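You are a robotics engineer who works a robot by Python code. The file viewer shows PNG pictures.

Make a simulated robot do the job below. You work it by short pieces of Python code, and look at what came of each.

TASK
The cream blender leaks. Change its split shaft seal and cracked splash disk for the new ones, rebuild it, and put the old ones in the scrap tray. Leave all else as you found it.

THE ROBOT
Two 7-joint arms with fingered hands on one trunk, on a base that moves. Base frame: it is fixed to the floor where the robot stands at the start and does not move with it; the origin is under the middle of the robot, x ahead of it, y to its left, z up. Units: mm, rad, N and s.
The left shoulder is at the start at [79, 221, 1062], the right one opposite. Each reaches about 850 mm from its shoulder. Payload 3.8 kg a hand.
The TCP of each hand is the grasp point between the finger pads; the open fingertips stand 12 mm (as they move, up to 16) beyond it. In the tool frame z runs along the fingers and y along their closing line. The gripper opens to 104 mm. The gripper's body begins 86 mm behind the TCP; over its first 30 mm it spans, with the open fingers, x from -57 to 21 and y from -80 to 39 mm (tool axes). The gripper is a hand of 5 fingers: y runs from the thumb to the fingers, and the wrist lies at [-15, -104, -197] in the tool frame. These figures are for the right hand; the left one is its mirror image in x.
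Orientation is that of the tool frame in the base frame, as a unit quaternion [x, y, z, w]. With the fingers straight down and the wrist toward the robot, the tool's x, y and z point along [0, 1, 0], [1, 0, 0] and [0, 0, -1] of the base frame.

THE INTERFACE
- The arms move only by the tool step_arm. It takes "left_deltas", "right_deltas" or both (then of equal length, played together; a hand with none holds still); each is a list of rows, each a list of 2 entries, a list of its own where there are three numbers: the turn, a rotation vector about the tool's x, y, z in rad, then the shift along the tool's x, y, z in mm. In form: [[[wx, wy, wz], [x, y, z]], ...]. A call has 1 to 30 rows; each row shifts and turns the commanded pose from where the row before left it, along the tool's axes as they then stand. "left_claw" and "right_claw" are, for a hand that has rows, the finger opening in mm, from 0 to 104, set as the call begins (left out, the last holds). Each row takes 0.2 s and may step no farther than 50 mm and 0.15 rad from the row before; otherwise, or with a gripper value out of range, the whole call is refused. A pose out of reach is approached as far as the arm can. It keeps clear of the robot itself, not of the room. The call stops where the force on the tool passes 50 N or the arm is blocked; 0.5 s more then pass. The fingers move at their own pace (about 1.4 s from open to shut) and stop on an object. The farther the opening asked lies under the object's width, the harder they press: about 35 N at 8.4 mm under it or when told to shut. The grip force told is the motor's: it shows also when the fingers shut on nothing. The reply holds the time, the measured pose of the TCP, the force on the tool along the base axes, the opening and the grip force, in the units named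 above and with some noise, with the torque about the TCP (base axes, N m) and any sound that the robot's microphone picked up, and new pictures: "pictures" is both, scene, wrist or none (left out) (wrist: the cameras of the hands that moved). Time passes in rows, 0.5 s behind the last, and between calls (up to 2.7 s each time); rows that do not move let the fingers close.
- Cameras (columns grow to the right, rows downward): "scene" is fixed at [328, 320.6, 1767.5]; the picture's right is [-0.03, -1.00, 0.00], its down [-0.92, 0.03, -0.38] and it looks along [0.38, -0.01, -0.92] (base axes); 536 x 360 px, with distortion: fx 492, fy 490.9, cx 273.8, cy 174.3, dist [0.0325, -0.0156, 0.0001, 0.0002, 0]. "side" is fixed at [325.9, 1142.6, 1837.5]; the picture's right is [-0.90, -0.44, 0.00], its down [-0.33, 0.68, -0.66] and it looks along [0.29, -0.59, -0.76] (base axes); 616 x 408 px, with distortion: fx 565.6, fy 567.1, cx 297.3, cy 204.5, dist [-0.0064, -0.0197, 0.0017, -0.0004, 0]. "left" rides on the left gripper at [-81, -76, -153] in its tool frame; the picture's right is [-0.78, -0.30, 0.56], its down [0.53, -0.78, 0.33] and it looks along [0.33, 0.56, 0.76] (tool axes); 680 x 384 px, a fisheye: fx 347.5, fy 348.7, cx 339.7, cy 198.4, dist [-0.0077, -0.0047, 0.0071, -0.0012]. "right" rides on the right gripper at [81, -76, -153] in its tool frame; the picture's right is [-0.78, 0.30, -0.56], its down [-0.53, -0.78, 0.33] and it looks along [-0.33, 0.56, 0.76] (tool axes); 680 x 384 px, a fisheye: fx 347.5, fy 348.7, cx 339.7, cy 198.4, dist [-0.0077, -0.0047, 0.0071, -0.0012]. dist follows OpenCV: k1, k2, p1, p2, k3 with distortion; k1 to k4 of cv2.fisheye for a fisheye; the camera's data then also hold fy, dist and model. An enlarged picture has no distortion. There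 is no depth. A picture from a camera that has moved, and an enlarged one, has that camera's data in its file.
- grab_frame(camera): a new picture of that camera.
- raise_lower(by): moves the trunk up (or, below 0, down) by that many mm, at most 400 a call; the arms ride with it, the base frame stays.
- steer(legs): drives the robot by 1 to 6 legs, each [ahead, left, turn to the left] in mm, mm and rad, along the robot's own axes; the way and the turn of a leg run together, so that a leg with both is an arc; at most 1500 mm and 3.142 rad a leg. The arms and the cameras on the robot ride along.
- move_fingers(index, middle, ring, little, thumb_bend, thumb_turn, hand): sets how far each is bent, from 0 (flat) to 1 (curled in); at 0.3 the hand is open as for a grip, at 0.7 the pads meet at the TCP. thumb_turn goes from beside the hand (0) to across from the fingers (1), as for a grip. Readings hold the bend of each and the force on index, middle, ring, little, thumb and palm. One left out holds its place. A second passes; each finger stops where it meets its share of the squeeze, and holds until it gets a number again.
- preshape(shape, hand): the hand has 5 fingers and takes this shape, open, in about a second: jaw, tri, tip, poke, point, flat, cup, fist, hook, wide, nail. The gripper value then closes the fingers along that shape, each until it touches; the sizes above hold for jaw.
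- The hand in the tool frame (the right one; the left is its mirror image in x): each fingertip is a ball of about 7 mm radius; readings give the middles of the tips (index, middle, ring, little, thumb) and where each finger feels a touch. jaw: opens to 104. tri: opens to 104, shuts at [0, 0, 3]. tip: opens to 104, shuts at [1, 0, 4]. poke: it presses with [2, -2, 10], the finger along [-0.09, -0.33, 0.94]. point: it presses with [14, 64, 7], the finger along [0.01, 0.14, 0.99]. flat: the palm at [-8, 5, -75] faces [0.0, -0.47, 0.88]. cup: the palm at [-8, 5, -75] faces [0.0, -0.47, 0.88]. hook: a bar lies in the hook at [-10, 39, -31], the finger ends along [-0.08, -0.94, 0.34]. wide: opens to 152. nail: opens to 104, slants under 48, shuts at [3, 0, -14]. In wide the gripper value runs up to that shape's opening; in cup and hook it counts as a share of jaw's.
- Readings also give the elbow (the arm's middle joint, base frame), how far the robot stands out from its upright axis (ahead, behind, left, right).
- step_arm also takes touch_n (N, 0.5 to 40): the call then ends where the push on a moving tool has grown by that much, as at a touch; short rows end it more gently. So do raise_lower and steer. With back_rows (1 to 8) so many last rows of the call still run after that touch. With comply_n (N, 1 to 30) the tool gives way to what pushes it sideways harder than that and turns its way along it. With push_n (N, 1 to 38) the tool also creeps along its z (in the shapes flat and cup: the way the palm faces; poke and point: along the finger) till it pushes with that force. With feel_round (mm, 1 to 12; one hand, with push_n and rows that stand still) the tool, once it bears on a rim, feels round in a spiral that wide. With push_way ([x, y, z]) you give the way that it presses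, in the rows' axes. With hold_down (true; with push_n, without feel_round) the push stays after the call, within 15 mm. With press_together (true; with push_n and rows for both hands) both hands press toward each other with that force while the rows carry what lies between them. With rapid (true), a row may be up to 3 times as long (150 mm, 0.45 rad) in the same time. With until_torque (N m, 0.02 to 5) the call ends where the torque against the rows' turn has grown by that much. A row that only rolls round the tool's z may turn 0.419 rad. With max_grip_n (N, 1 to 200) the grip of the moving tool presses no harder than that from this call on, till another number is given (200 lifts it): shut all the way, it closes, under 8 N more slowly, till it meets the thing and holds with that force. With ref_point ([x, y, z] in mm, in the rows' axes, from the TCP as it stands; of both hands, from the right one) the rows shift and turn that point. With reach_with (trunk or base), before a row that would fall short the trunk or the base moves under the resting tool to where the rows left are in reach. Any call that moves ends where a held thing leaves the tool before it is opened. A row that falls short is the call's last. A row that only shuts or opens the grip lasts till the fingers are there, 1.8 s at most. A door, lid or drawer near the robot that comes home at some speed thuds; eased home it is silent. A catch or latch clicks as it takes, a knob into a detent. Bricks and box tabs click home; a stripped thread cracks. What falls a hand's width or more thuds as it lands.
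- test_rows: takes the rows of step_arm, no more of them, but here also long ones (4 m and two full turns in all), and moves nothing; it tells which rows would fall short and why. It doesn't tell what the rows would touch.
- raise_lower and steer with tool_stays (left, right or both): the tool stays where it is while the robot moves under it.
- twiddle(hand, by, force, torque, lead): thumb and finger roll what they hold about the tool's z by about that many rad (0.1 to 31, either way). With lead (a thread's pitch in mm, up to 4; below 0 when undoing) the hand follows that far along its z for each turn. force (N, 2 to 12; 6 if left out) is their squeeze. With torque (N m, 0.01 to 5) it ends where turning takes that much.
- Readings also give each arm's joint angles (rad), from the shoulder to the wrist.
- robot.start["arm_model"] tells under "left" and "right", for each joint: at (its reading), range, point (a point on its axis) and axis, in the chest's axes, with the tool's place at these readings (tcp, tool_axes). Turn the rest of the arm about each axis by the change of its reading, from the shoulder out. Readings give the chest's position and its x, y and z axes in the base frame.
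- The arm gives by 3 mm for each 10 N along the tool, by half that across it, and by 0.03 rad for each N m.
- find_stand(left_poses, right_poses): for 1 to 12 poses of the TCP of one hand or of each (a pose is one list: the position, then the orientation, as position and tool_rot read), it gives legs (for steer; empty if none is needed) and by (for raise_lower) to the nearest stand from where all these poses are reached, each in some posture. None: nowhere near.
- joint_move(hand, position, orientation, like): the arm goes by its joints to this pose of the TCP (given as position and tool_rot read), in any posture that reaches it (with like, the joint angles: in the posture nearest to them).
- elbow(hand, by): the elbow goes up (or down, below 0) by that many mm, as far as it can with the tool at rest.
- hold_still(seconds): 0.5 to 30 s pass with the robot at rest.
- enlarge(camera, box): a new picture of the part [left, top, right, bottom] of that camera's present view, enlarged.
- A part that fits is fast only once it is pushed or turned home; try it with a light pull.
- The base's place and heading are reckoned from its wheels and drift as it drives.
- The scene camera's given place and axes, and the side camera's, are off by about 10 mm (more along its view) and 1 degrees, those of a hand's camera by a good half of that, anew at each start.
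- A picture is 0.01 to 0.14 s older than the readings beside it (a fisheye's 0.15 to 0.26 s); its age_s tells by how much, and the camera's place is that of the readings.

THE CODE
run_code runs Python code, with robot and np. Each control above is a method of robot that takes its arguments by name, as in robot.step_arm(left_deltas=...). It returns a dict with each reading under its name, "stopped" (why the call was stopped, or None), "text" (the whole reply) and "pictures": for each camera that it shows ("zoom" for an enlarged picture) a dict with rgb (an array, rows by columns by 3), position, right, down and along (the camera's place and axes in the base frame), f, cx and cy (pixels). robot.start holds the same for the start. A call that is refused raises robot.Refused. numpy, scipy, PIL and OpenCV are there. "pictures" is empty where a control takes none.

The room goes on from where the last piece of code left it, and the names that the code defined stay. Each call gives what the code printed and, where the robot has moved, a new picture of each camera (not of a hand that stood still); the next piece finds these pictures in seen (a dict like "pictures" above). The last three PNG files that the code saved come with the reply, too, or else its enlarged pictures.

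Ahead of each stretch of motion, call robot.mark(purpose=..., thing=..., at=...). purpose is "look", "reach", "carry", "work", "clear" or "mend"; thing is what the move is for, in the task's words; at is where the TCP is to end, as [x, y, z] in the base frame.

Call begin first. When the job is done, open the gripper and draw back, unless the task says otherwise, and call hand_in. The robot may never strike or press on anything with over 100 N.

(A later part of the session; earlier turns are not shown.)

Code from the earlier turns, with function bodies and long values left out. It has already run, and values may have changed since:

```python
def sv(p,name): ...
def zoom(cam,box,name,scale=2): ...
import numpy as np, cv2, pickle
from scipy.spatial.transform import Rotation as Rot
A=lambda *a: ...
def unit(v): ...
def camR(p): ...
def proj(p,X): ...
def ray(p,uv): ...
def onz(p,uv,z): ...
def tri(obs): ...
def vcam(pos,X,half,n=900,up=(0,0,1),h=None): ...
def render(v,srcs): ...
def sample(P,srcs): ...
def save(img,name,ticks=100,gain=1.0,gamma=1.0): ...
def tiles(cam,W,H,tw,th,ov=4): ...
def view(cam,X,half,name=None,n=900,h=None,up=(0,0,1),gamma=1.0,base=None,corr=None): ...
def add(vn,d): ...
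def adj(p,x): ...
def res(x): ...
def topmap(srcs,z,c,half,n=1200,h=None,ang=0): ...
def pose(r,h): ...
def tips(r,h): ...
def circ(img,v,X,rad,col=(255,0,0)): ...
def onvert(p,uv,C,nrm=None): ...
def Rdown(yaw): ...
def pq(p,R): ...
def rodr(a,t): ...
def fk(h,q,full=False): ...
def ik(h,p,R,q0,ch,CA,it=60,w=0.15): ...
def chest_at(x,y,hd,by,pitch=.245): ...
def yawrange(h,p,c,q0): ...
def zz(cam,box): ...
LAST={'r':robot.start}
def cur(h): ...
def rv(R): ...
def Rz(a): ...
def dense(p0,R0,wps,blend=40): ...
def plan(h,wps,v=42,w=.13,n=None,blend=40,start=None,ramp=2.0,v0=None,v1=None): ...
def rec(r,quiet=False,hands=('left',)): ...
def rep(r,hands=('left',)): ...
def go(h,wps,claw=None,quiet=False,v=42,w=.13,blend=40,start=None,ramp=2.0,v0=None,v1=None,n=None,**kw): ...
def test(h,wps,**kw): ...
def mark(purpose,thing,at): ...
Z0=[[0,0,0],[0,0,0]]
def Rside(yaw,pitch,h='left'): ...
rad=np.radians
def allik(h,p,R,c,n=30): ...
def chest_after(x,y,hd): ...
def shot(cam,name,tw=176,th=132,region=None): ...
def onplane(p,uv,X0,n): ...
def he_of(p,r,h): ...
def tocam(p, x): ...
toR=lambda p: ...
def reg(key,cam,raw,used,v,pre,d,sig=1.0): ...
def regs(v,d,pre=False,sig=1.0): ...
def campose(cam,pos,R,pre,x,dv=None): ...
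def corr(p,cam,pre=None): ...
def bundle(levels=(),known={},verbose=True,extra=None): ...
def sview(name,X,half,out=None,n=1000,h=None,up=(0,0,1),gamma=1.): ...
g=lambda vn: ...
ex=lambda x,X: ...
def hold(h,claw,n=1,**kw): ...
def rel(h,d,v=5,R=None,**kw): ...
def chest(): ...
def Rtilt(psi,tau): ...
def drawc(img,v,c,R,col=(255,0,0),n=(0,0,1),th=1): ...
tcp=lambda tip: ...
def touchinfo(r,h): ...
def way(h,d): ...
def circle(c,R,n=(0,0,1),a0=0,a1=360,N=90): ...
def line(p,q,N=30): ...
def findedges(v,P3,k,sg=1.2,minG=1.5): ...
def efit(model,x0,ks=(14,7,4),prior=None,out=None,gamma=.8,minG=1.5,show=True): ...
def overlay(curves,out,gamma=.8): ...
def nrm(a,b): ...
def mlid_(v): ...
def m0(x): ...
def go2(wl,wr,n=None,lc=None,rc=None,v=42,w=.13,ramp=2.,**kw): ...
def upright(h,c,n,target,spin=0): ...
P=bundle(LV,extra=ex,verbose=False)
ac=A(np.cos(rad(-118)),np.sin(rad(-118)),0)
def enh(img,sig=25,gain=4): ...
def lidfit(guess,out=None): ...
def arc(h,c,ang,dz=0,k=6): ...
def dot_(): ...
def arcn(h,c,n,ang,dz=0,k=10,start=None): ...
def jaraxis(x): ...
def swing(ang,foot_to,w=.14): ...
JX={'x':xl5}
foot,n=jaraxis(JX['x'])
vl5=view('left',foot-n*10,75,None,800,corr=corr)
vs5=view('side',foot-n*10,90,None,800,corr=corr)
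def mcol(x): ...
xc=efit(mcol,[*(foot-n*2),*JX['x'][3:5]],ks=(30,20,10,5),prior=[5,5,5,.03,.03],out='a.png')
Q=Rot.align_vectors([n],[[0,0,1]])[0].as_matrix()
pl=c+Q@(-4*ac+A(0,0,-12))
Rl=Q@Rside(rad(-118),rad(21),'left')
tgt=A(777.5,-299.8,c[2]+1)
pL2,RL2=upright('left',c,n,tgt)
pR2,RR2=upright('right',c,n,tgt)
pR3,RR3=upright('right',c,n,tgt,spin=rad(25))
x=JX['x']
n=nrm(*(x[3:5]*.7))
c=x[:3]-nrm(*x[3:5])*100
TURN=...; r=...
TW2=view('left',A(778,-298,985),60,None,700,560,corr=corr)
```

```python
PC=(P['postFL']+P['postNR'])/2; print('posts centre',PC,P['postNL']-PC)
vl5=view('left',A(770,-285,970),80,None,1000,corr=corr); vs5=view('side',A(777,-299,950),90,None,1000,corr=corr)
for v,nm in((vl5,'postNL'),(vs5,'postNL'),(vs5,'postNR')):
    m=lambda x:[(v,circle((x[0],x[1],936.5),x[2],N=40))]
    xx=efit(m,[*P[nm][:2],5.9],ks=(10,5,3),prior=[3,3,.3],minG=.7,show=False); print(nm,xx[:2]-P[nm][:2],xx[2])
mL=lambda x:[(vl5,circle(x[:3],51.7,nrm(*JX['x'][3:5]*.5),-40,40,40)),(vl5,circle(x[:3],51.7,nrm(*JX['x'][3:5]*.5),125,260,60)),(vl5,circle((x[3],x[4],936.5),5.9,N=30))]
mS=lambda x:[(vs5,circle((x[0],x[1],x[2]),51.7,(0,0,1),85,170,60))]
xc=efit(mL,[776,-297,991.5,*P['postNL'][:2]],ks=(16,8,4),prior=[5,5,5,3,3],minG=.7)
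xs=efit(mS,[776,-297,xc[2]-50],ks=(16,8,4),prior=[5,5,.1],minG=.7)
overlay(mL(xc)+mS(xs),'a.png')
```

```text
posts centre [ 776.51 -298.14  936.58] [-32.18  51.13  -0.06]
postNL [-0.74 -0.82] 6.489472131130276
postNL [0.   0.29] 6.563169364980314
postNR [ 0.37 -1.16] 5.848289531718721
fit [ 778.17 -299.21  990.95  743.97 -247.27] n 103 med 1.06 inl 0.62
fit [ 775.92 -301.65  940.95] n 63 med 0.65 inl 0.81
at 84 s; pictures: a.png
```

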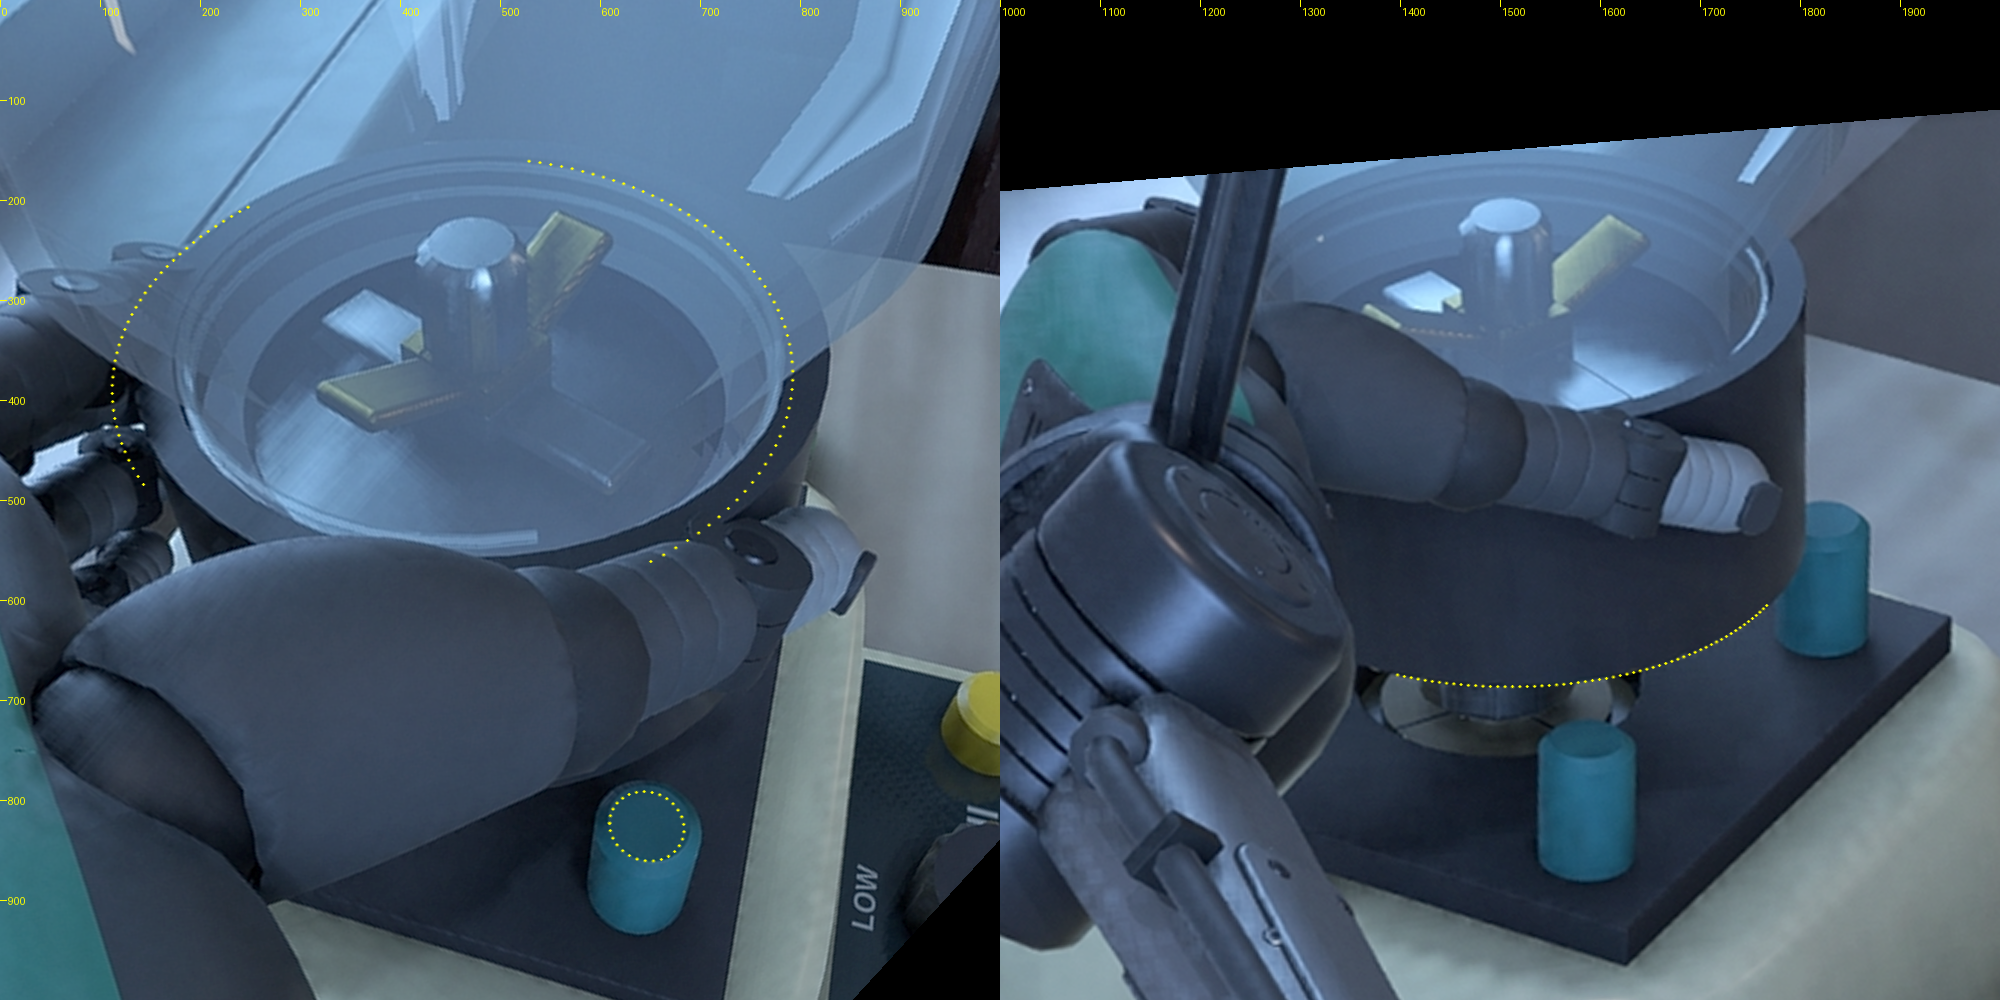

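```python
mark('carry','blender jar',cur('right')[0]+A(2,0,-32))
r=rec(robot.move_fingers(hand='left',little=.08)); print(tips(r,'left')[3])
pL,RL=cur('left'); pR,RR=cur('right'); d=A(2.2,-.3,0)
r=go2([(pL+d+A(0,0,-1),None,1),(pL+d+A(0,0,-18),None)],[(pR+d+A(0,0,-2),None,1),(pR+d+A(0,0,-21),None)],n=7,ramp=.5,touch_n=9)
touchinfo(r,'left')
v=view('side',A(777,-299,950),110,'a.png',700,corr=corr,gamma=.7)
```

```text
L t85 p [ 776.9 -293.4  978.6] yaw -27.8 z [-0.44, -0.818, -0.37] F [-0.7, -0.3, 1.9] T [-0.12, -0.24, 0.0] w 99.7 g 35.9 ff [17.4, 12.9, 4.5, 0.0, 36.0, 0.0]
[ 856.47 -286.67  941.26]
L t87 p [ 778.2 -294.2  960.9] yaw -27.7 z [-0.44, -0.818, -0.371] F [-0.1, 0.5, -2.4] T [-0.05, -0.06, -0.02] w 99.7 g 35.2 ff [17.6, 12.8, 4.6, 0.1, 35.8, 0.0]
R t87 p [ 785.8 -318.1 1106.8] yaw 11.4 z [-0.189, 0.981, 0.051] F [0.5, 0.1, -5.0] T [-0.07, 0.02, 0.0] w 117.0 g 25.0 ff [3.4, 6.2, 7.7, 7.5, 24.6, 0.0]
   finger 0 tip [ 829.51 -324.66  963.9 ] contact [ 829.08 -302.25  975.69] dir [-0.02  0.88  0.47]
   finger 1 tip [ 827.9  -320.68  948.71] contact [ 825.44 -318.25  948.44] dir [-0.71  0.7  -0.08]
   finger 2 tip [ 831.65 -311.66  933.56] contact [ 826.89 -310.45  934.4 ] dir [-0.96  0.24  0.17]
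   finger 4 tip [ 728.53 -270.84  959.99] contact [ 745.87 -259.84  969.34] dir [0.77 0.49 0.41]
at 87 s; pictures: scene, right, left, side, a.png
```

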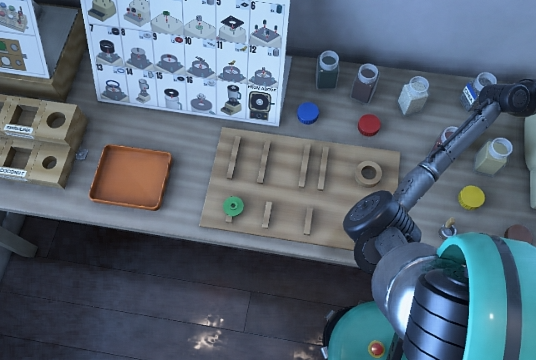

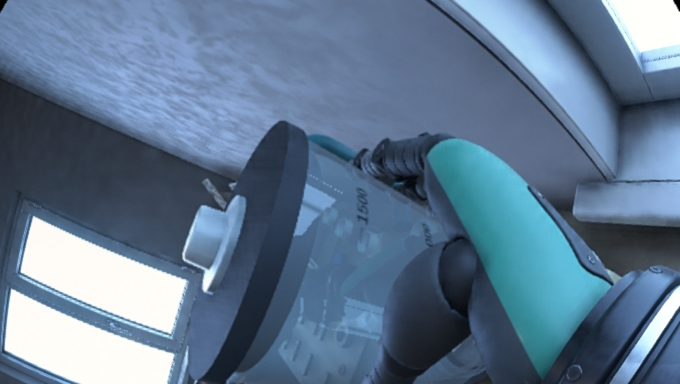

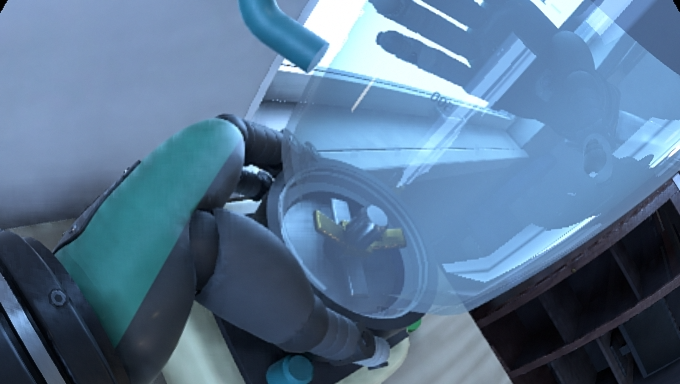

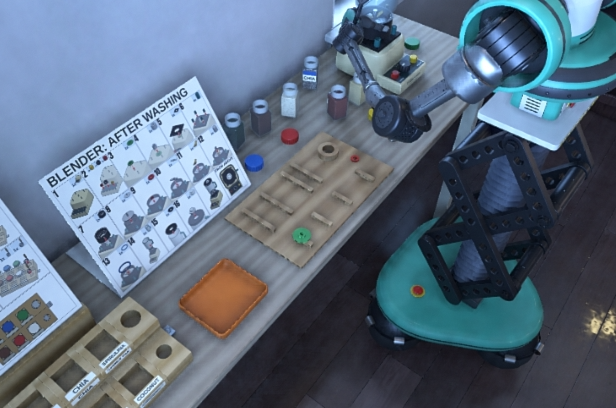

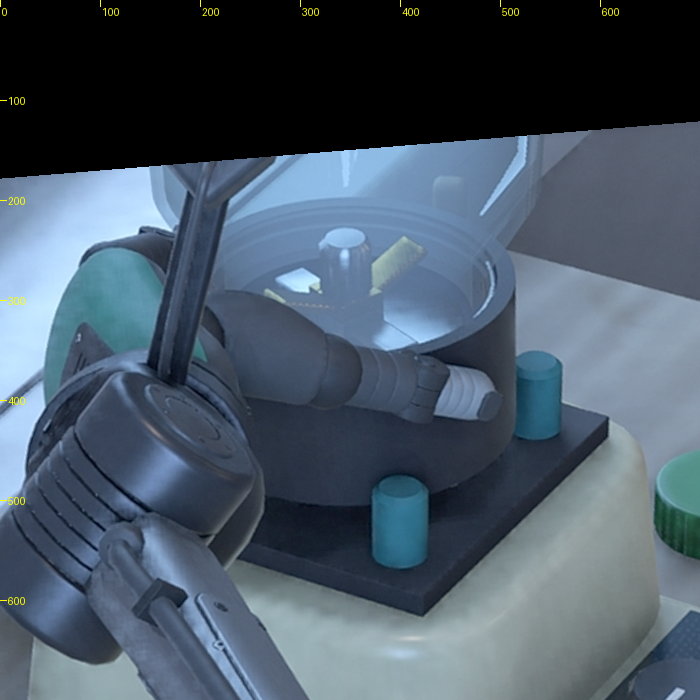

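```python
pL,RL=cur('left'); pR,RR=cur('right')
r=go2([(pL+A(0,0,-15),None)],[(pR+A(0,0,-15),None)],n=7,ramp=.5,touch_n=5)
touchinfo(r,'left'); JX['x']=lidfit([777,-299,1152,0,0])
v=view('side',A(777,-299,950),110,'a.png',700,corr=corr,gamma=.7)
```

```text
L t89 p [ 777.9 -294.7  949. ] yaw -27.6 z [-0.438, -0.82, -0.368] F [0.1, 0.0, 1.0] T [-0.02, -0.12, -0.06] w 99.6 g 34.3 ff [16.9, 12.6, 4.6, 0.0, 34.4, 0.0]
R t89 p [ 784.9 -318.  1095.3] yaw 11.5 z [-0.191, 0.981, 0.047] F [0.0, -1.2, -1.1] T [-0.04, -0.1, 0.05] w 116.9 g 25.3 ff [3.2, 5.9, 7.7, 7.4, 25.1, 0.0]
   stopped: stopped in row 7 (right hand): the force on the tool changed by as much as was asked; the commanded pose now lies on the row's line, as far along as the tool got []
   finger 0 tip [ 828.32 -325.81  953.19] contact [ 828.75 -302.12  963.19] dir [0.02 0.92 0.39]
   finger 1 tip [ 827.68 -321.17  937.11] contact [ 824.52 -319.01  937.14] dir [-0.83  0.56  0.01]
   finger 2 tip [ 830.41 -312.97  922.66] contact [ 826.96 -311.14  922.42] dir [-0.88  0.47 -0.06]
   finger 4 tip [ 728.19 -271.42  947.81] contact [ 745.79 -259.61  958.44] dir [0.74 0.5  0.45]
lid [ 779.5  -298.59 1149.98] tilt [0.44 0.07] foot [ 778.08 -298.82  963.98] inl 0.58
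at 89 s; pictures: scene, right, left, side, a.png
```

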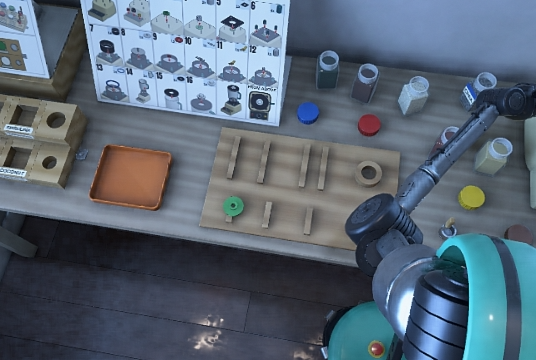

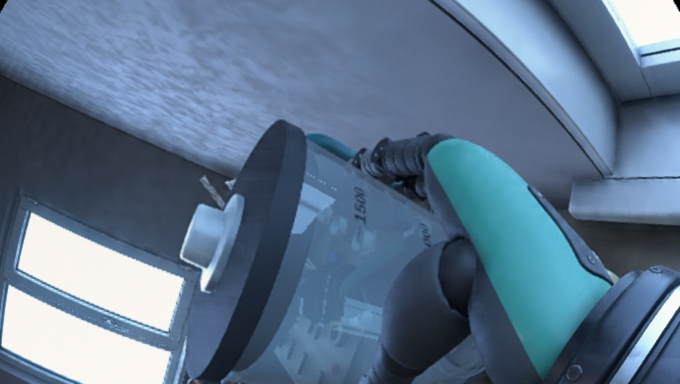

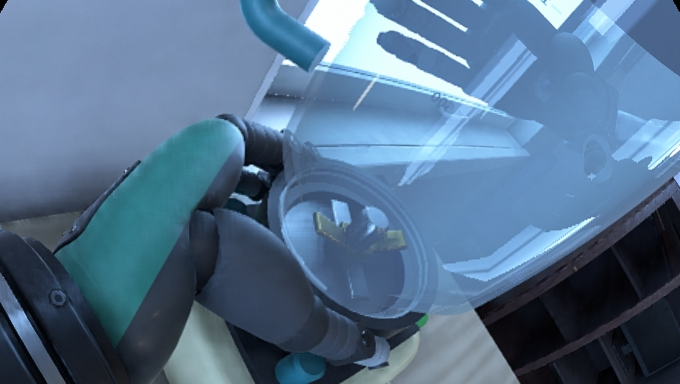

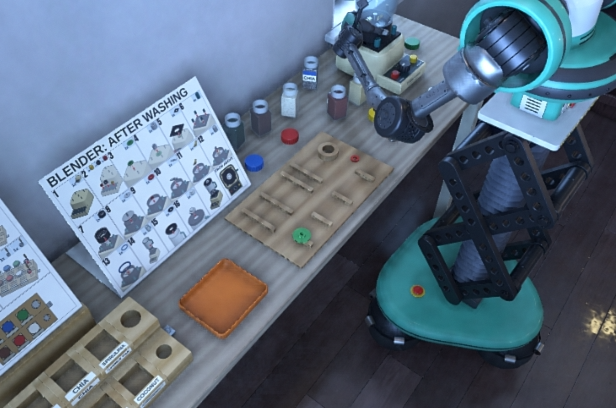

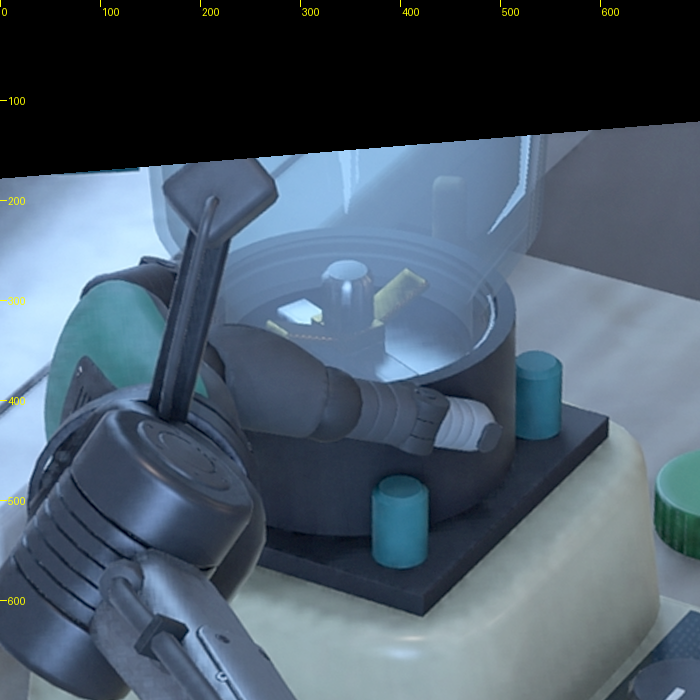

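```python
LCOL=cur('left'); AX=A(777.3,-299)
def jarpose(psi,z,back=5,side=3,pitch=5):
    R=Rside(rad(psi),rad(pitch),'right'); a=A(np.cos(rad(psi)),np.sin(rad(psi)),0)
    return A(*AX,z)-a*back-R[:,1]*side,R
p,R=cur('right')
W=[(*jarpose(101-119*t,p[2]+(1080-p[2])*t,19-14*t*t,3*t,-2.7+7.7*t),0) for t in np.linspace(0,1,11)[1:]]
rows=[Z0]*2+plan('right',W,w=.14)
mark('reach','blender jar',W[-1][0])
r=rec(robot.step_arm(right_deltas=rows,right_claw=152),hands=('right','left')); print(r['right_shape'],r.get('right_touch'))
r=hold('right',100,max_grip_n=22)
JX['x']=lidfit([777,-299,1150,0,0])
v=view('side',A(777,-299,1000),110,'a.png',500,corr=corr,gamma=.7)
pc=corr(robot.grab_frame(camera='left')['pictures']['left'],'left')['position']; print('left cam R',np.hypot(*(pc[:2]-AX)),pc)
```

```text
R t94 p [ 770.5 -294.8 1080.4] yaw -96.5 z [0.99, -0.112, -0.084] F [0.6, 1.0, 0.3] T [-0.01, 0.03, -0.03] w 151.6 g 0.1 ff [0.1, 0.0, 0.0, 0.0, 0.0, 0.0]
L t94 p [ 777.8 -294.8  949.1] yaw -27.5 z [-0.435, -0.82, -0.373] F [-1.3, 0.7, -0.8] T [-0.08, -0.19, 0.08] w 99.4 g 34.4 ff [16.1, 12.8, 4.7, 0.0, 34.4, 0.0]
   stopped: None ['right hand out of reach, approached as far as the arm can: row 18 (row 18: joint 6, 7 at its end (1 is at the shoulder); short by 1.0 mm and 0.07 rad)']
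wide None
R t96 p [ 770.4 -295.9 1079.1] yaw -96.9 z [0.989, -0.12, -0.084] F [-1.9, -3.6, 1.5] T [-0.27, 0.02, -0.12] w 125.3 g 21.9 ff [11.6, 5.9, 2.1, 0.0, 16.5, 0.0]
   tips [[7.1, 68.7, -4.5], [-11.0, 67.9, -1.7], [-26.8, 66.8, -3.7], [-42.5, 60.6, -22.2], [1.5, -67.3, -2.9]] touch [[6.4, 63.9, -2.8], [-10.1, 63.7, -0.5], [-26.8, 61.4, -3.0], None, [0.5, -62.5, -4.9]]
lid [ 781.4  -299.46 1150.92] tilt [0.78 0.75] foot [ 778.86 -301.89  964.95] inl 0.89
left cam R 135.562485152362 [ 761.87 -164.32 1077.74]
at 95 s; pictures: scene, right, side, a.png
```

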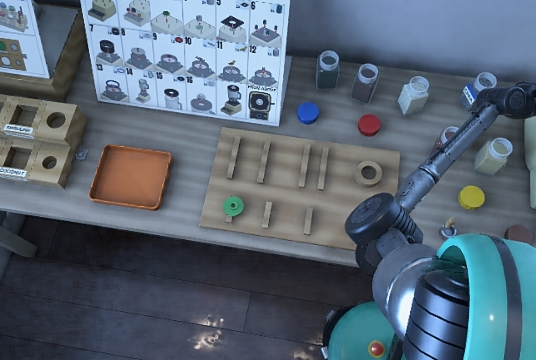

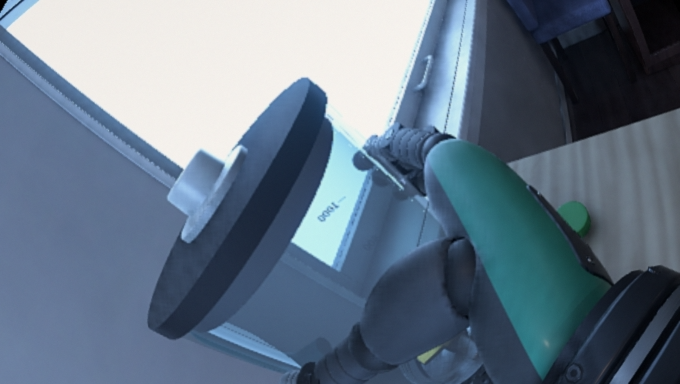

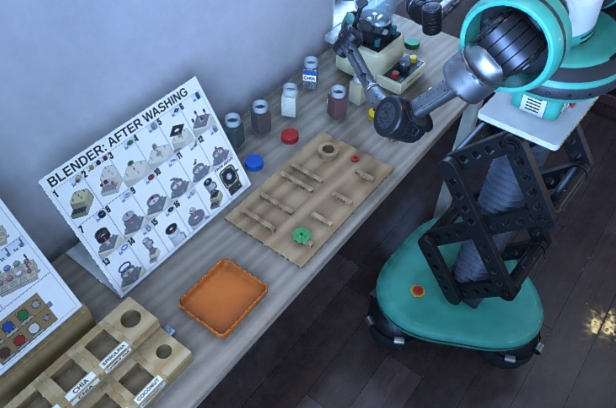

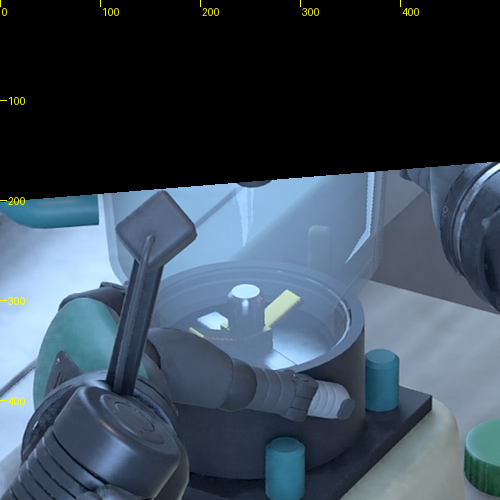

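```python
print(LAST['r']['right_joint angles'])
x=JX['x']; n=nrm(*(x[3:5]*.5)); c=x[:3]-nrm(*x[3:5])*100
W=arcn('right',c,n,rad(107),3); test('right',W,w=.11); mark('work','blender jar',W[-1][0])
r=go('right',W,w=.11,until_torque=.7); rep(r); print(r['right_joint angles'],r['right_fingertips'])
JX['x']=lidfit([777,-299,1153,0,0])
TW2=view('left',A(778,-298,956),60,None,700,560,corr=corr); save(enh(TW2['rgb'],14,5),'a.png')
```

```text
[1.176, 0.571, -1.674, 2.025, -0.347, -2.016, -3.011]
19 every row is in reach
right fingertips at the last pose, as now bent (base frame): [[848.0, -301.0, 1090.0], [847.0, -301.0, 1072.0], [846.0, -304.0, 1056.0], [844.0, -324.0, 1042.0], [714.0, -325.0, 1086.0]]
R t100 p [ 781.1 -311.2 1084.1] yaw 10.4 z [-0.182, 0.98, -0.079] F [0.8, -1.6, -4.0] T [0.0, -0.06, -0.08] w 119.8 g 22.2 ff [9.9, 4.4, 3.2, 0.2, 17.1, 0.1]
L t100 p [ 778.8 -293.8  950.6] yaw -27.4 z [-0.434, -0.82, -0.372] F [-0.6, 2.0, 0.3] T [-0.16, -0.18, 0.1] w 99.2 g 33.9 ff [16.2, 12.9, 4.5, 0.0, 33.8, 0.0]
[1.669, 0.836, -2.19, 1.272, -2.655, -1.037, -0.62] [[5.1, 67.6, -1.1], [-10.8, 67.5, -1.2], [-28.0, 64.9, -2.9], [-42.1, 59.0, -21.2], [-0.5, -68.4, -2.6]]
lid [ 778.22 -297.69 1151.39] tilt [0.11 0.42] foot [ 777.85 -299.05  965.4 ] inl 0.56
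at 100 s; pictures: scene, right, side, a.png
```

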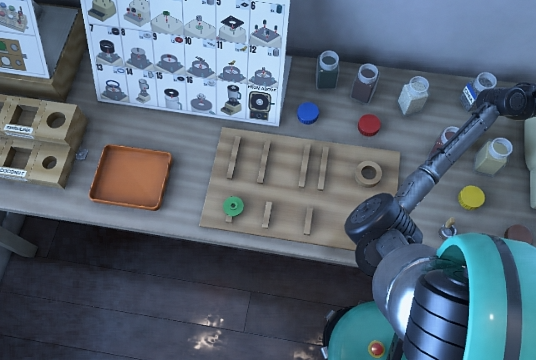

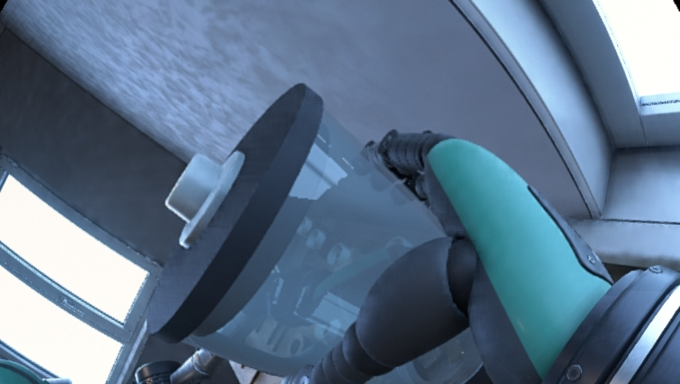

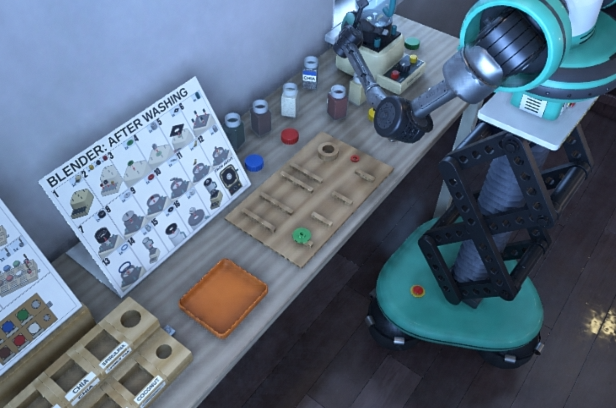

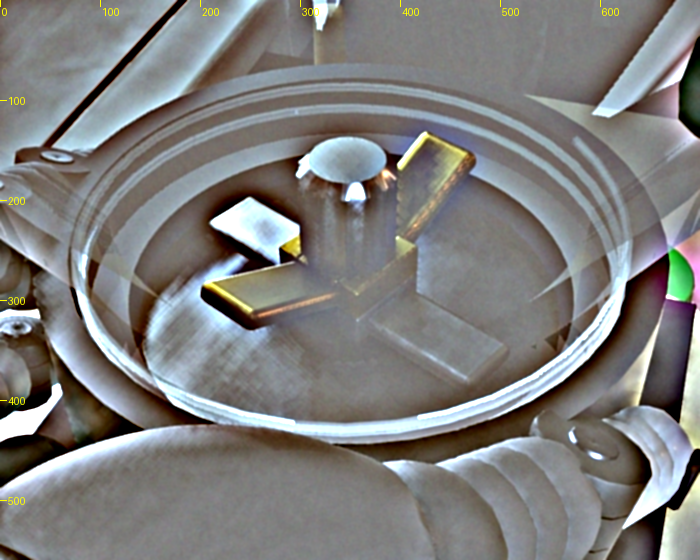

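```python
TURN+=107
r=rel('right',(0,0,8),v=2.5,touch_n=6); rep(r)
JX['x']=lidfit([777,-299,1157,0,0])
TW2=view('left',A(778,-298,956),60,None,700,560,corr=corr); save(enh(TW2['rgb'],14,5),'a.png')
```

```text
R t101 p [ 780.4 -312.4 1083.2] yaw 10.5 z [-0.183, 0.98, -0.077] F [-1.3, -0.2, -7.5] T [0.01, 0.06, -0.04] w 119.7 g 22.3 ff [10.0, 4.1, 3.2, 0.0, 17.4, 0.0]
   stopped: stopped in row 4 (right hand): the force on the tool changed by as much as was asked; the commanded pose now lies on the row's line, as far along as the tool got []
L t101 p [ 778.6 -293.8  950.8] yaw -27.4 z [-0.433, -0.823, -0.368] F [-0.3, 1.9, -0.4] T [-0.13, -0.08, 0.02] w 99.2 g 33.4 ff [16.6, 12.7, 4.1, 0.0, 33.4, 0.0]
   stopped: stopped in row 4 (right hand): the force on the tool changed by as much as was asked; the commanded pose now lies on the row's line, as far along as the tool got []
lid [ 779.2  -295.73 1152.31] tilt [0.29 0.91] foot [ 778.25 -298.68  966.34] inl 0.55
at 101 s; pictures: scene, side, a.png
```

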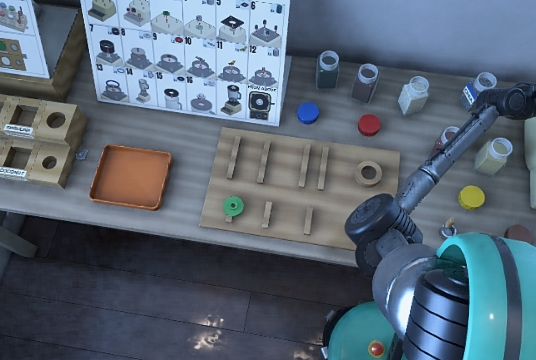

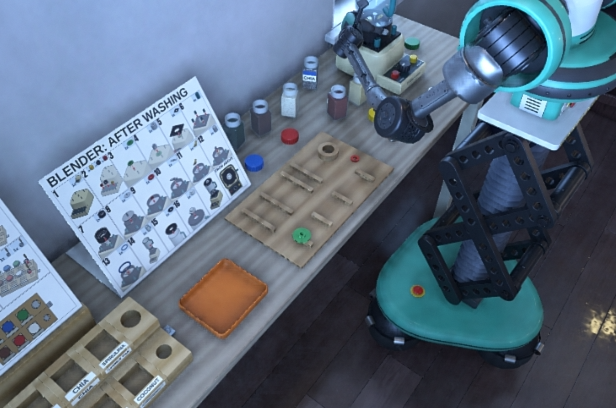

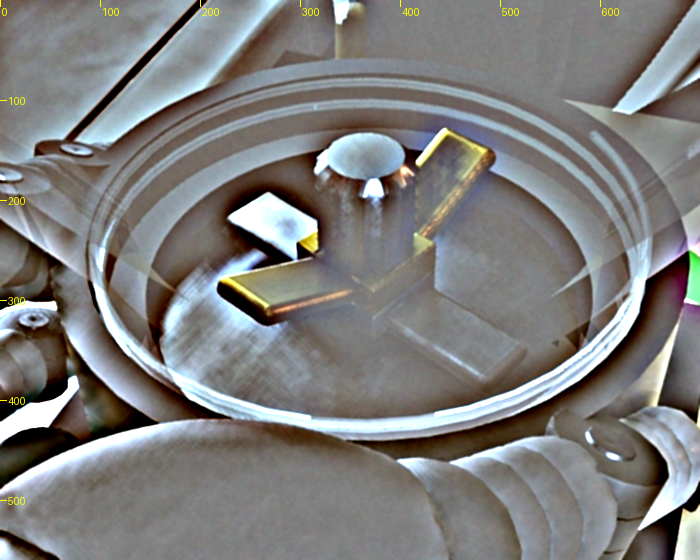

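```python
def psiR():
    z=cur('right')[1][:,2]; return np.degrees(np.arctan2(z[1],z[0]))
def swingback(psi,zfoot,lc=116,**kw):
    W=swing(rad(psi-psiR()),(*AX,zfoot)); rows=[Z0]*2+plan('right',W,w=.145)
    mark('work','blender jar',W[-1][0])
    r=rec(robot.step_arm(left_deltas=[Z0]*len(rows),left_claw=lc,right_deltas=rows,**kw),hands=('right',))
    JX['x']=lidfit([*AX,zfoot+186,0,0]); print('   ',r['right_joint angles'],r['right_fingertips']); return r
def stroke(psi,dz,tq=.7,w=.13):
    x=JX['x']; n=nrm(*(x[3:5]*.5)); c=x[:3]-nrm(*x[3:5])*100
    W=arcn('right',c,n,rad(psi-psiR()),dz); mark('work','blender jar',W[-1][0])
    r=go('right',W,w=w,until_torque=tq); rep(r); JX['x']=lidfit([*AX,x[2]+dz*.5,0,0]); return r
test('right',arcn('right',A(*AX,0),(0,0,1),rad(12)))
r=hold('right',100,max_grip_n=30)
r=swingback(0,969)
TW2=view('left',A(778,-298,960),60,None,700,560,corr=corr); save(enh(TW2['rgb'],14,5),'a.png')
```

```text
4 every row is in reach
right fingertips at the last pose, as now bent (base frame): [[845.0, -285.0, 1088.0], [845.0, -286.0, 1071.0], [844.0, -290.0, 1055.0], [846.0, -310.0, 1042.0], [721.0, -338.0, 1084.0]]
R t102 p [ 780.7 -312.5 1083.3] yaw 10.3 z [-0.18, 0.981, -0.077] F [0.3, 0.4, -6.7] T [0.11, -0.06, -0.05] w 115.9 g 30.0 ff [17.6, 8.3, 3.9, 0.5, 29.1, 0.0]
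   tips [[5.0, 66.5, -0.8], [-11.4, 65.3, 0.5], [-27.2, 63.9, -1.6], [-42.9, 57.6, -19.0], [-0.8, -68.0, -3.0]] touch [[6.5, 61.0, -6.8], [-11.7, 61.0, 0.3], [-28.6, 59.9, -0.9], [-43.2, 51.0, -17.8], [0.7, -62.4, -3.4]]
R t106 p [ 761.1 -296.3 1085.9] yaw -90.1 z [0.998, -0.001, -0.061] F [0.7, -1.6, -6.8] T [-0.21, 0.14, 0.03] w 112.8 g 29.7 ff [15.8, 6.9, 5.1, 4.7, 29.0, 0.0]
lid [ 781.18 -297.11 1153.9 ] tilt [0.53 0.78] foot [ 779.46 -299.63  967.93] inl 0.86
    [1.157, 0.677, -1.682, 2.128, -0.421, -1.901, -3.016] [[4.6, 66.0, -0.9], [-11.4, 65.3, 0.5], [-28.8, 64.1, -2.1], [-44.9, 55.0, -17.3], [-1.0, -66.6, -0.9]]
at 106 s; pictures: scene, right, left, side, a.png
```

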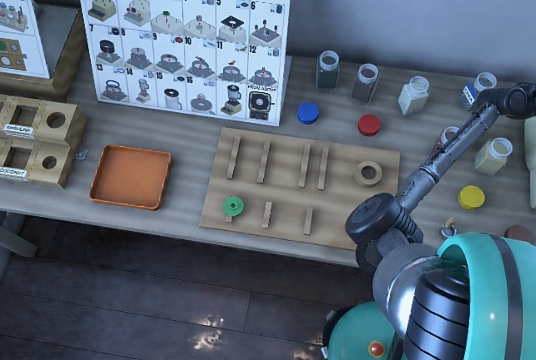

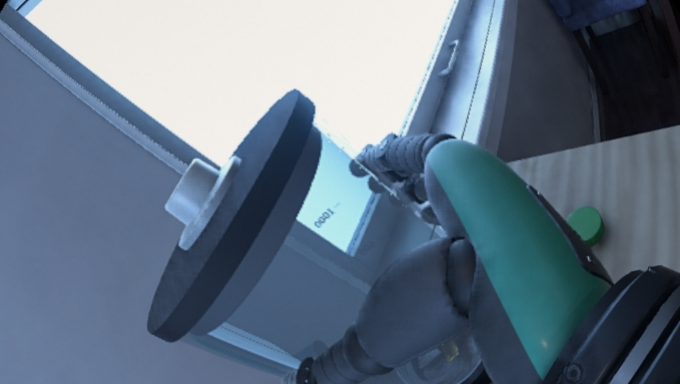

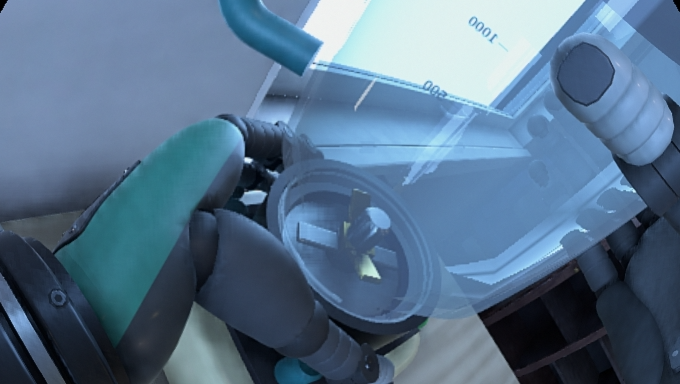

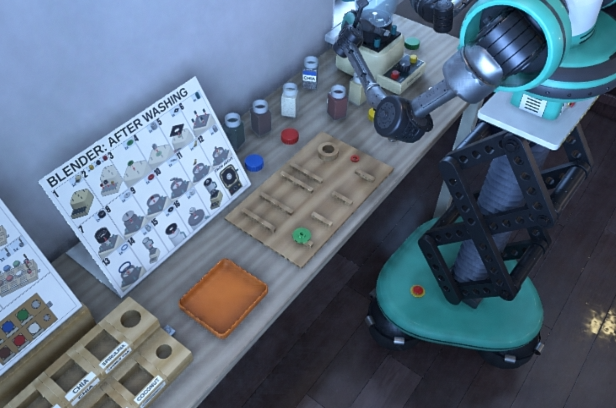

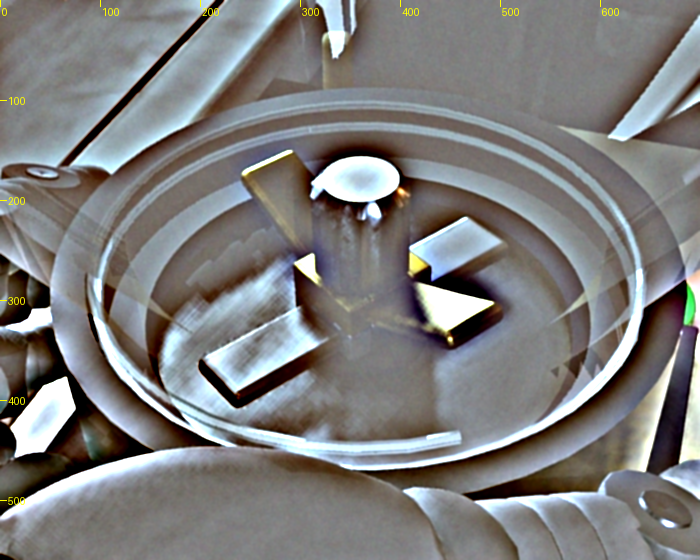

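```python
def regrip_and_stroke(psi1=112,dz=4.5,g=18):
    r=rec(robot.step_arm(left_deltas=[Z0],left_claw=85),hands=('left',))
    x=JX['x']; p,R=cur('right'); c=x[:3]-nrm(*x[3:5])*(x[2]-p[2]); ps=psiR()
    a=A(np.cos(rad(ps)),np.sin(rad(ps)),0); Rn=Rside(rad(ps),rad(4),'right')
    pn=A(*(AX*.5+c[:2]*.5),x[2]-72)-a*6.5-Rn[:,1]*1
    rows=[Z0]+plan('right',[(pn,Rn)],v=7,ramp=.5)
    r=rec(robot.step_arm(right_deltas=rows,right_claw=140),hands=('right',))
    r=hold('right',100,max_grip_n=g)
    JX['x']=lidfit([*AX,x[2],0,0])
    ps=psiR(); r=stroke(psi1,dz); return psiR()-ps
TURN+=regrip_and_stroke(); print(TURN)
TW2=view('left',A(778,-298,960),60,None,700,560,corr=corr); save(enh(TW2['rgb'],14,5),'a.png')
```

```text
L t108 p [ 778.9 -293.   950.6] yaw -27.7 z [-0.439, -0.82, -0.367] F [0.5, 3.3, 0.7] T [-0.12, 0.02, -0.03] w 97.5 g 34.9 ff [25.2, 9.4, 4.6, 0.2, 42.0, 0.0]
R t110 p [ 771.5 -296.8 1082.3] yaw -89.9 z [0.998, 0.002, -0.061] F [-0.4, -0.1, -0.2] T [-0.01, 0.02, 0.0] w 141.3 g 0.1 ff [0.1, 0.1, 0.0, 0.0, 0.1, 0.1]
R t111 p [ 770.9 -297.  1081.7] yaw -90.3 z [0.998, -0.004, -0.062] F [-2.1, -1.1, 0.6] T [-0.07, 0.0, -0.01] w 130.2 g 6.3 ff [1.0, 0.5, 0.9, 0.0, 0.7, 0.0]
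   tips [[6.2, 72.1, -6.0], [-11.6, 70.9, -4.5], [-26.8, 69.4, -5.2], [-43.0, 63.3, -24.0], [-0.8, -71.4, -5.3]] touch [[7.3, 61.9, -19.3], [-9.9, 64.5, -2.2], [-27.2, 63.2, -3.6], None, [-1.1, -52.8, -26.7]]
lid [ 781.44 -301.09 1152.51] tilt [ 0.64 -0.08] foot [ 779.38 -300.82  966.52] inl 0.86
R t115 p [ 780.8 -312.2 1086.5] yaw 22.1 z [-0.376, 0.925, -0.046] F [-1.9, 0.8, -4.7] T [0.0, -0.01, -0.08] w 120.3 g 18.0 ff [7.9, 3.7, 1.5, 5.5, 19.0, 0.1]
L t115 p [ 779.8 -295.1  950.7] yaw -27.3 z [-0.432, -0.823, -0.369] F [2.7, -0.7, -0.7] T [-0.03, -0.03, 0.08] w 97.7 g 34.2 ff [24.0, 9.7, 5.6, 1.4, 38.7, 0.0]
lid [ 775.33 -302.89 1156.41] tilt [-0.09 -0.8 ] foot [ 775.6  -300.3   970.42] inl 0.44
455.34893713447883
at 115 s; pictures: scene, right, left, side, a.png
```

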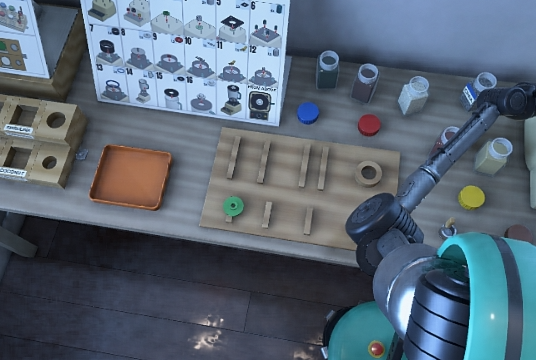

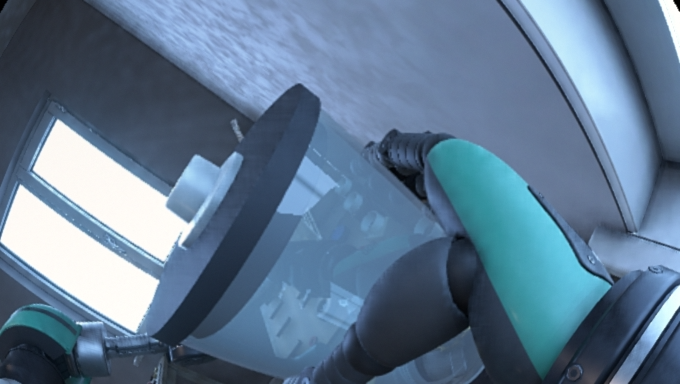

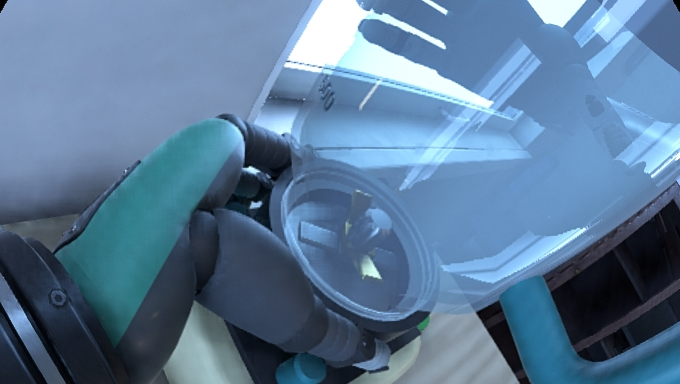

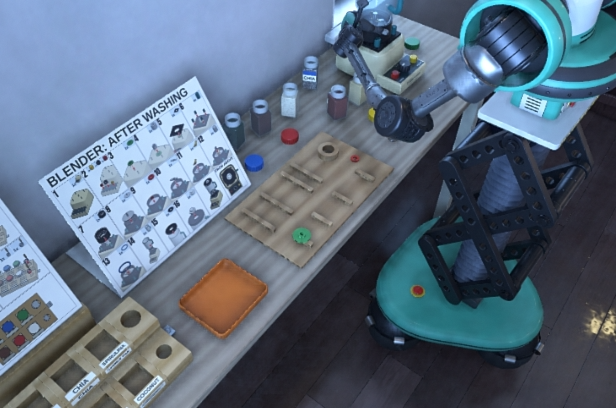

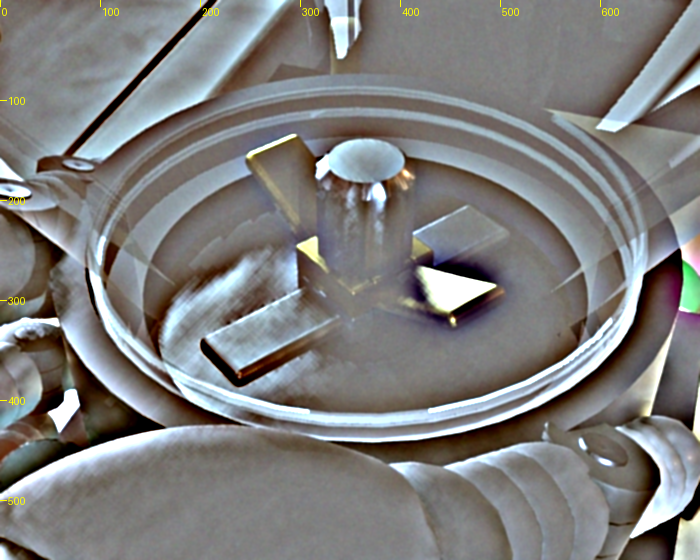

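```python
r=rel('right',(0,0,7),v=2.5,touch_n=6); rep(r)
TW2=view('left',A(778,-298,960),60,None,700,560,corr=corr); save(enh(TW2['rgb'],14,5),'a.png')
```

```text
R t116 p [ 783.1 -311.4 1088.2] yaw 22.1 z [-0.376, 0.926, -0.049] F [0.6, 0.8, -7.4] T [0.05, -0.07, -0.12] w 119.0 g 17.8 ff [8.5, 2.9, 2.2, 7.4, 19.7, 0.0]
   stopped: stopped in row 4 (right hand): the force on the tool changed by as much as was asked; the commanded pose now lies on the row's line, as far along as the tool got []
L t116 p [ 781.5 -295.3  951.2] yaw -27.2 z [-0.429, -0.826, -0.367] F [1.8, -0.3, -0.3] T [-0.1, -0.12, 0.06] w 97.7 g 35.1 ff [23.6, 9.6, 5.4, 2.9, 39.4, 0.1]
   stopped: stopped in row 4 (right hand): the force on the tool changed by as much as was asked; the commanded pose now lies on the row's line, as far along as the tool got []
at 116 s; pictures: scene, side, a.png
```

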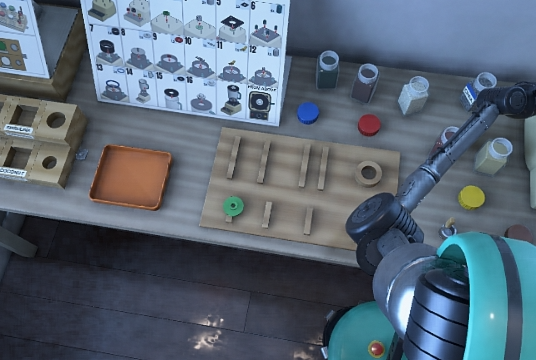

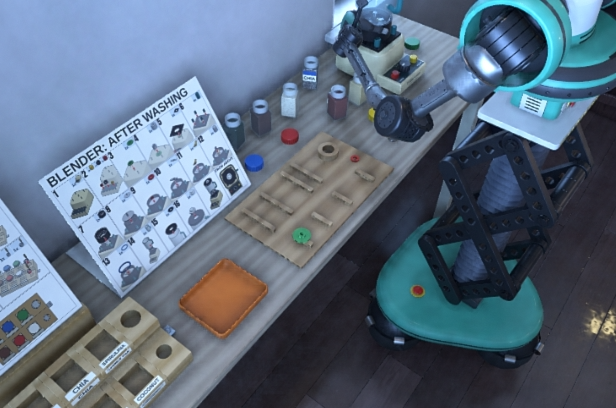

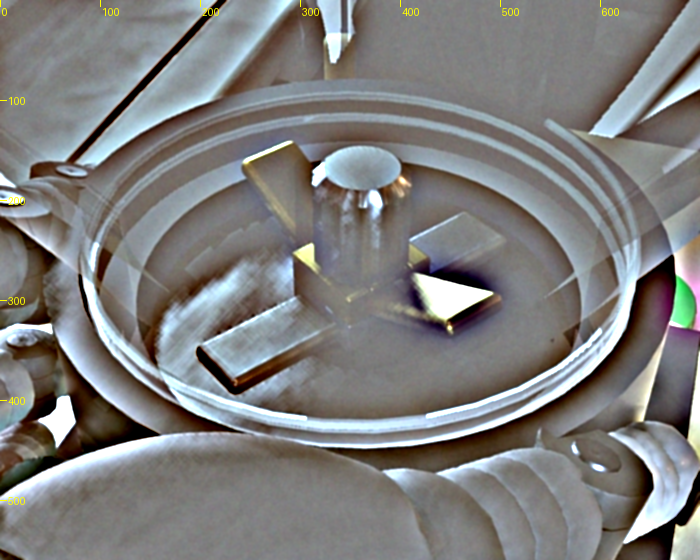

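```python
JX['x']=lidfit([777,-299,1156,0,0])
r=swingback(0,970.5)
TURN+=regrip_and_stroke(dz=9); print(TURN)
TW2=view('left',A(778,-298,960),60,None,700,560,corr=corr); save(enh(TW2['rgb'],14,5),'a.png')
```

```text
lid [ 776.75 -298.88 1157.52] tilt [-0.44 -0.07] foot [ 778.19 -298.65  971.53] inl 0.49
R t121 p [ 763.8 -299.4 1087.3] yaw -90.0 z [0.999, 0.0, -0.052] F [1.5, -1.0, -8.5] T [-0.28, 0.08, 0.05] w 118.2 g 18.1 ff [7.9, 3.2, 3.9, 4.5, 16.4, 0.1]
lid [ 779.77 -299.25 1157.43] tilt [0.82 0.07] foot [ 777.12 -299.48  971.45] inl 0.87
    [1.141, 0.688, -1.663, 2.128, -0.433, -1.883, -3.016] [[5.1, 67.1, -2.2], [-11.4, 66.0, -1.1], [-29.3, 64.8, -2.0], [-44.3, 56.1, -18.9], [-1.1, -66.3, -3.1]]
L t123 p [ 780.1 -293.7  952.4] yaw -27.4 z [-0.433, -0.823, -0.367] F [-1.1, 3.3, -0.8] T [-0.07, -0.07, -0.1] w 94.6 g 35.3 ff [21.4, 9.5, 5.5, 0.0, 38.8, 0.0]
R t125 p [ 769.2 -297.2 1085.1] yaw -89.7 z [0.998, 0.006, -0.062] F [1.0, 0.4, 0.0] T [-0.01, 0.0, -0.02] w 139.6 g 0.1 ff [0.0, 0.0, 0.1, 0.0, 0.1, 0.1]
R t127 p [ 768.2 -297.3 1086.7] yaw -90.2 z [0.998, -0.003, -0.062] F [-1.6, -2.6, 1.6] T [-0.18, -0.05, -0.15] w 118.1 g 18.0 ff [10.9, 4.9, 1.9, 0.9, 16.1, 0.1]
   tips [[6.6, 65.4, -1.2], [-10.9, 65.4, 0.4], [-26.9, 64.3, -3.8], [-43.3, 58.3, -18.6], [0.3, -67.9, -2.4]] touch [[6.5, 61.1, -5.8], [-10.5, 62.1, 1.5], [-27.3, 59.9, -2.0], [-42.7, 52.2, -18.4], [1.4, -63.3, -3.7]]
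lid [ 786.24 -298.56 1154.13] tilt [1.79 1.07] foot [ 780.42 -302.04  968.26] inl 0.86
R t131 p [ 787.4 -315.7 1092.4] yaw 22.5 z [-0.383, 0.923, -0.044] F [-1.1, 0.5, -3.7] T [-0.01, 0.12, -0.01] w 115.6 g 18.2 ff [12.8, 4.4, 0.6, 0.6, 18.5, 0.0]
L t131 p [ 781.7 -293.5  952.1] yaw -27.3 z [-0.43, -0.823, -0.371] F [3.6, 0.5, 1.2] T [-0.01, -0.03, -0.02] w 94.8 g 35.4 ff [19.5, 9.7, 6.2, 2.4, 33.7, 0.1]
lid [ 779.08 -299.29 1161.65] tilt [0.73 0.82] foot [ 776.7  -301.94  975.68] inl 0.40
568.0550281703848
at 131 s; pictures: scene, right, left, side, a.png
```

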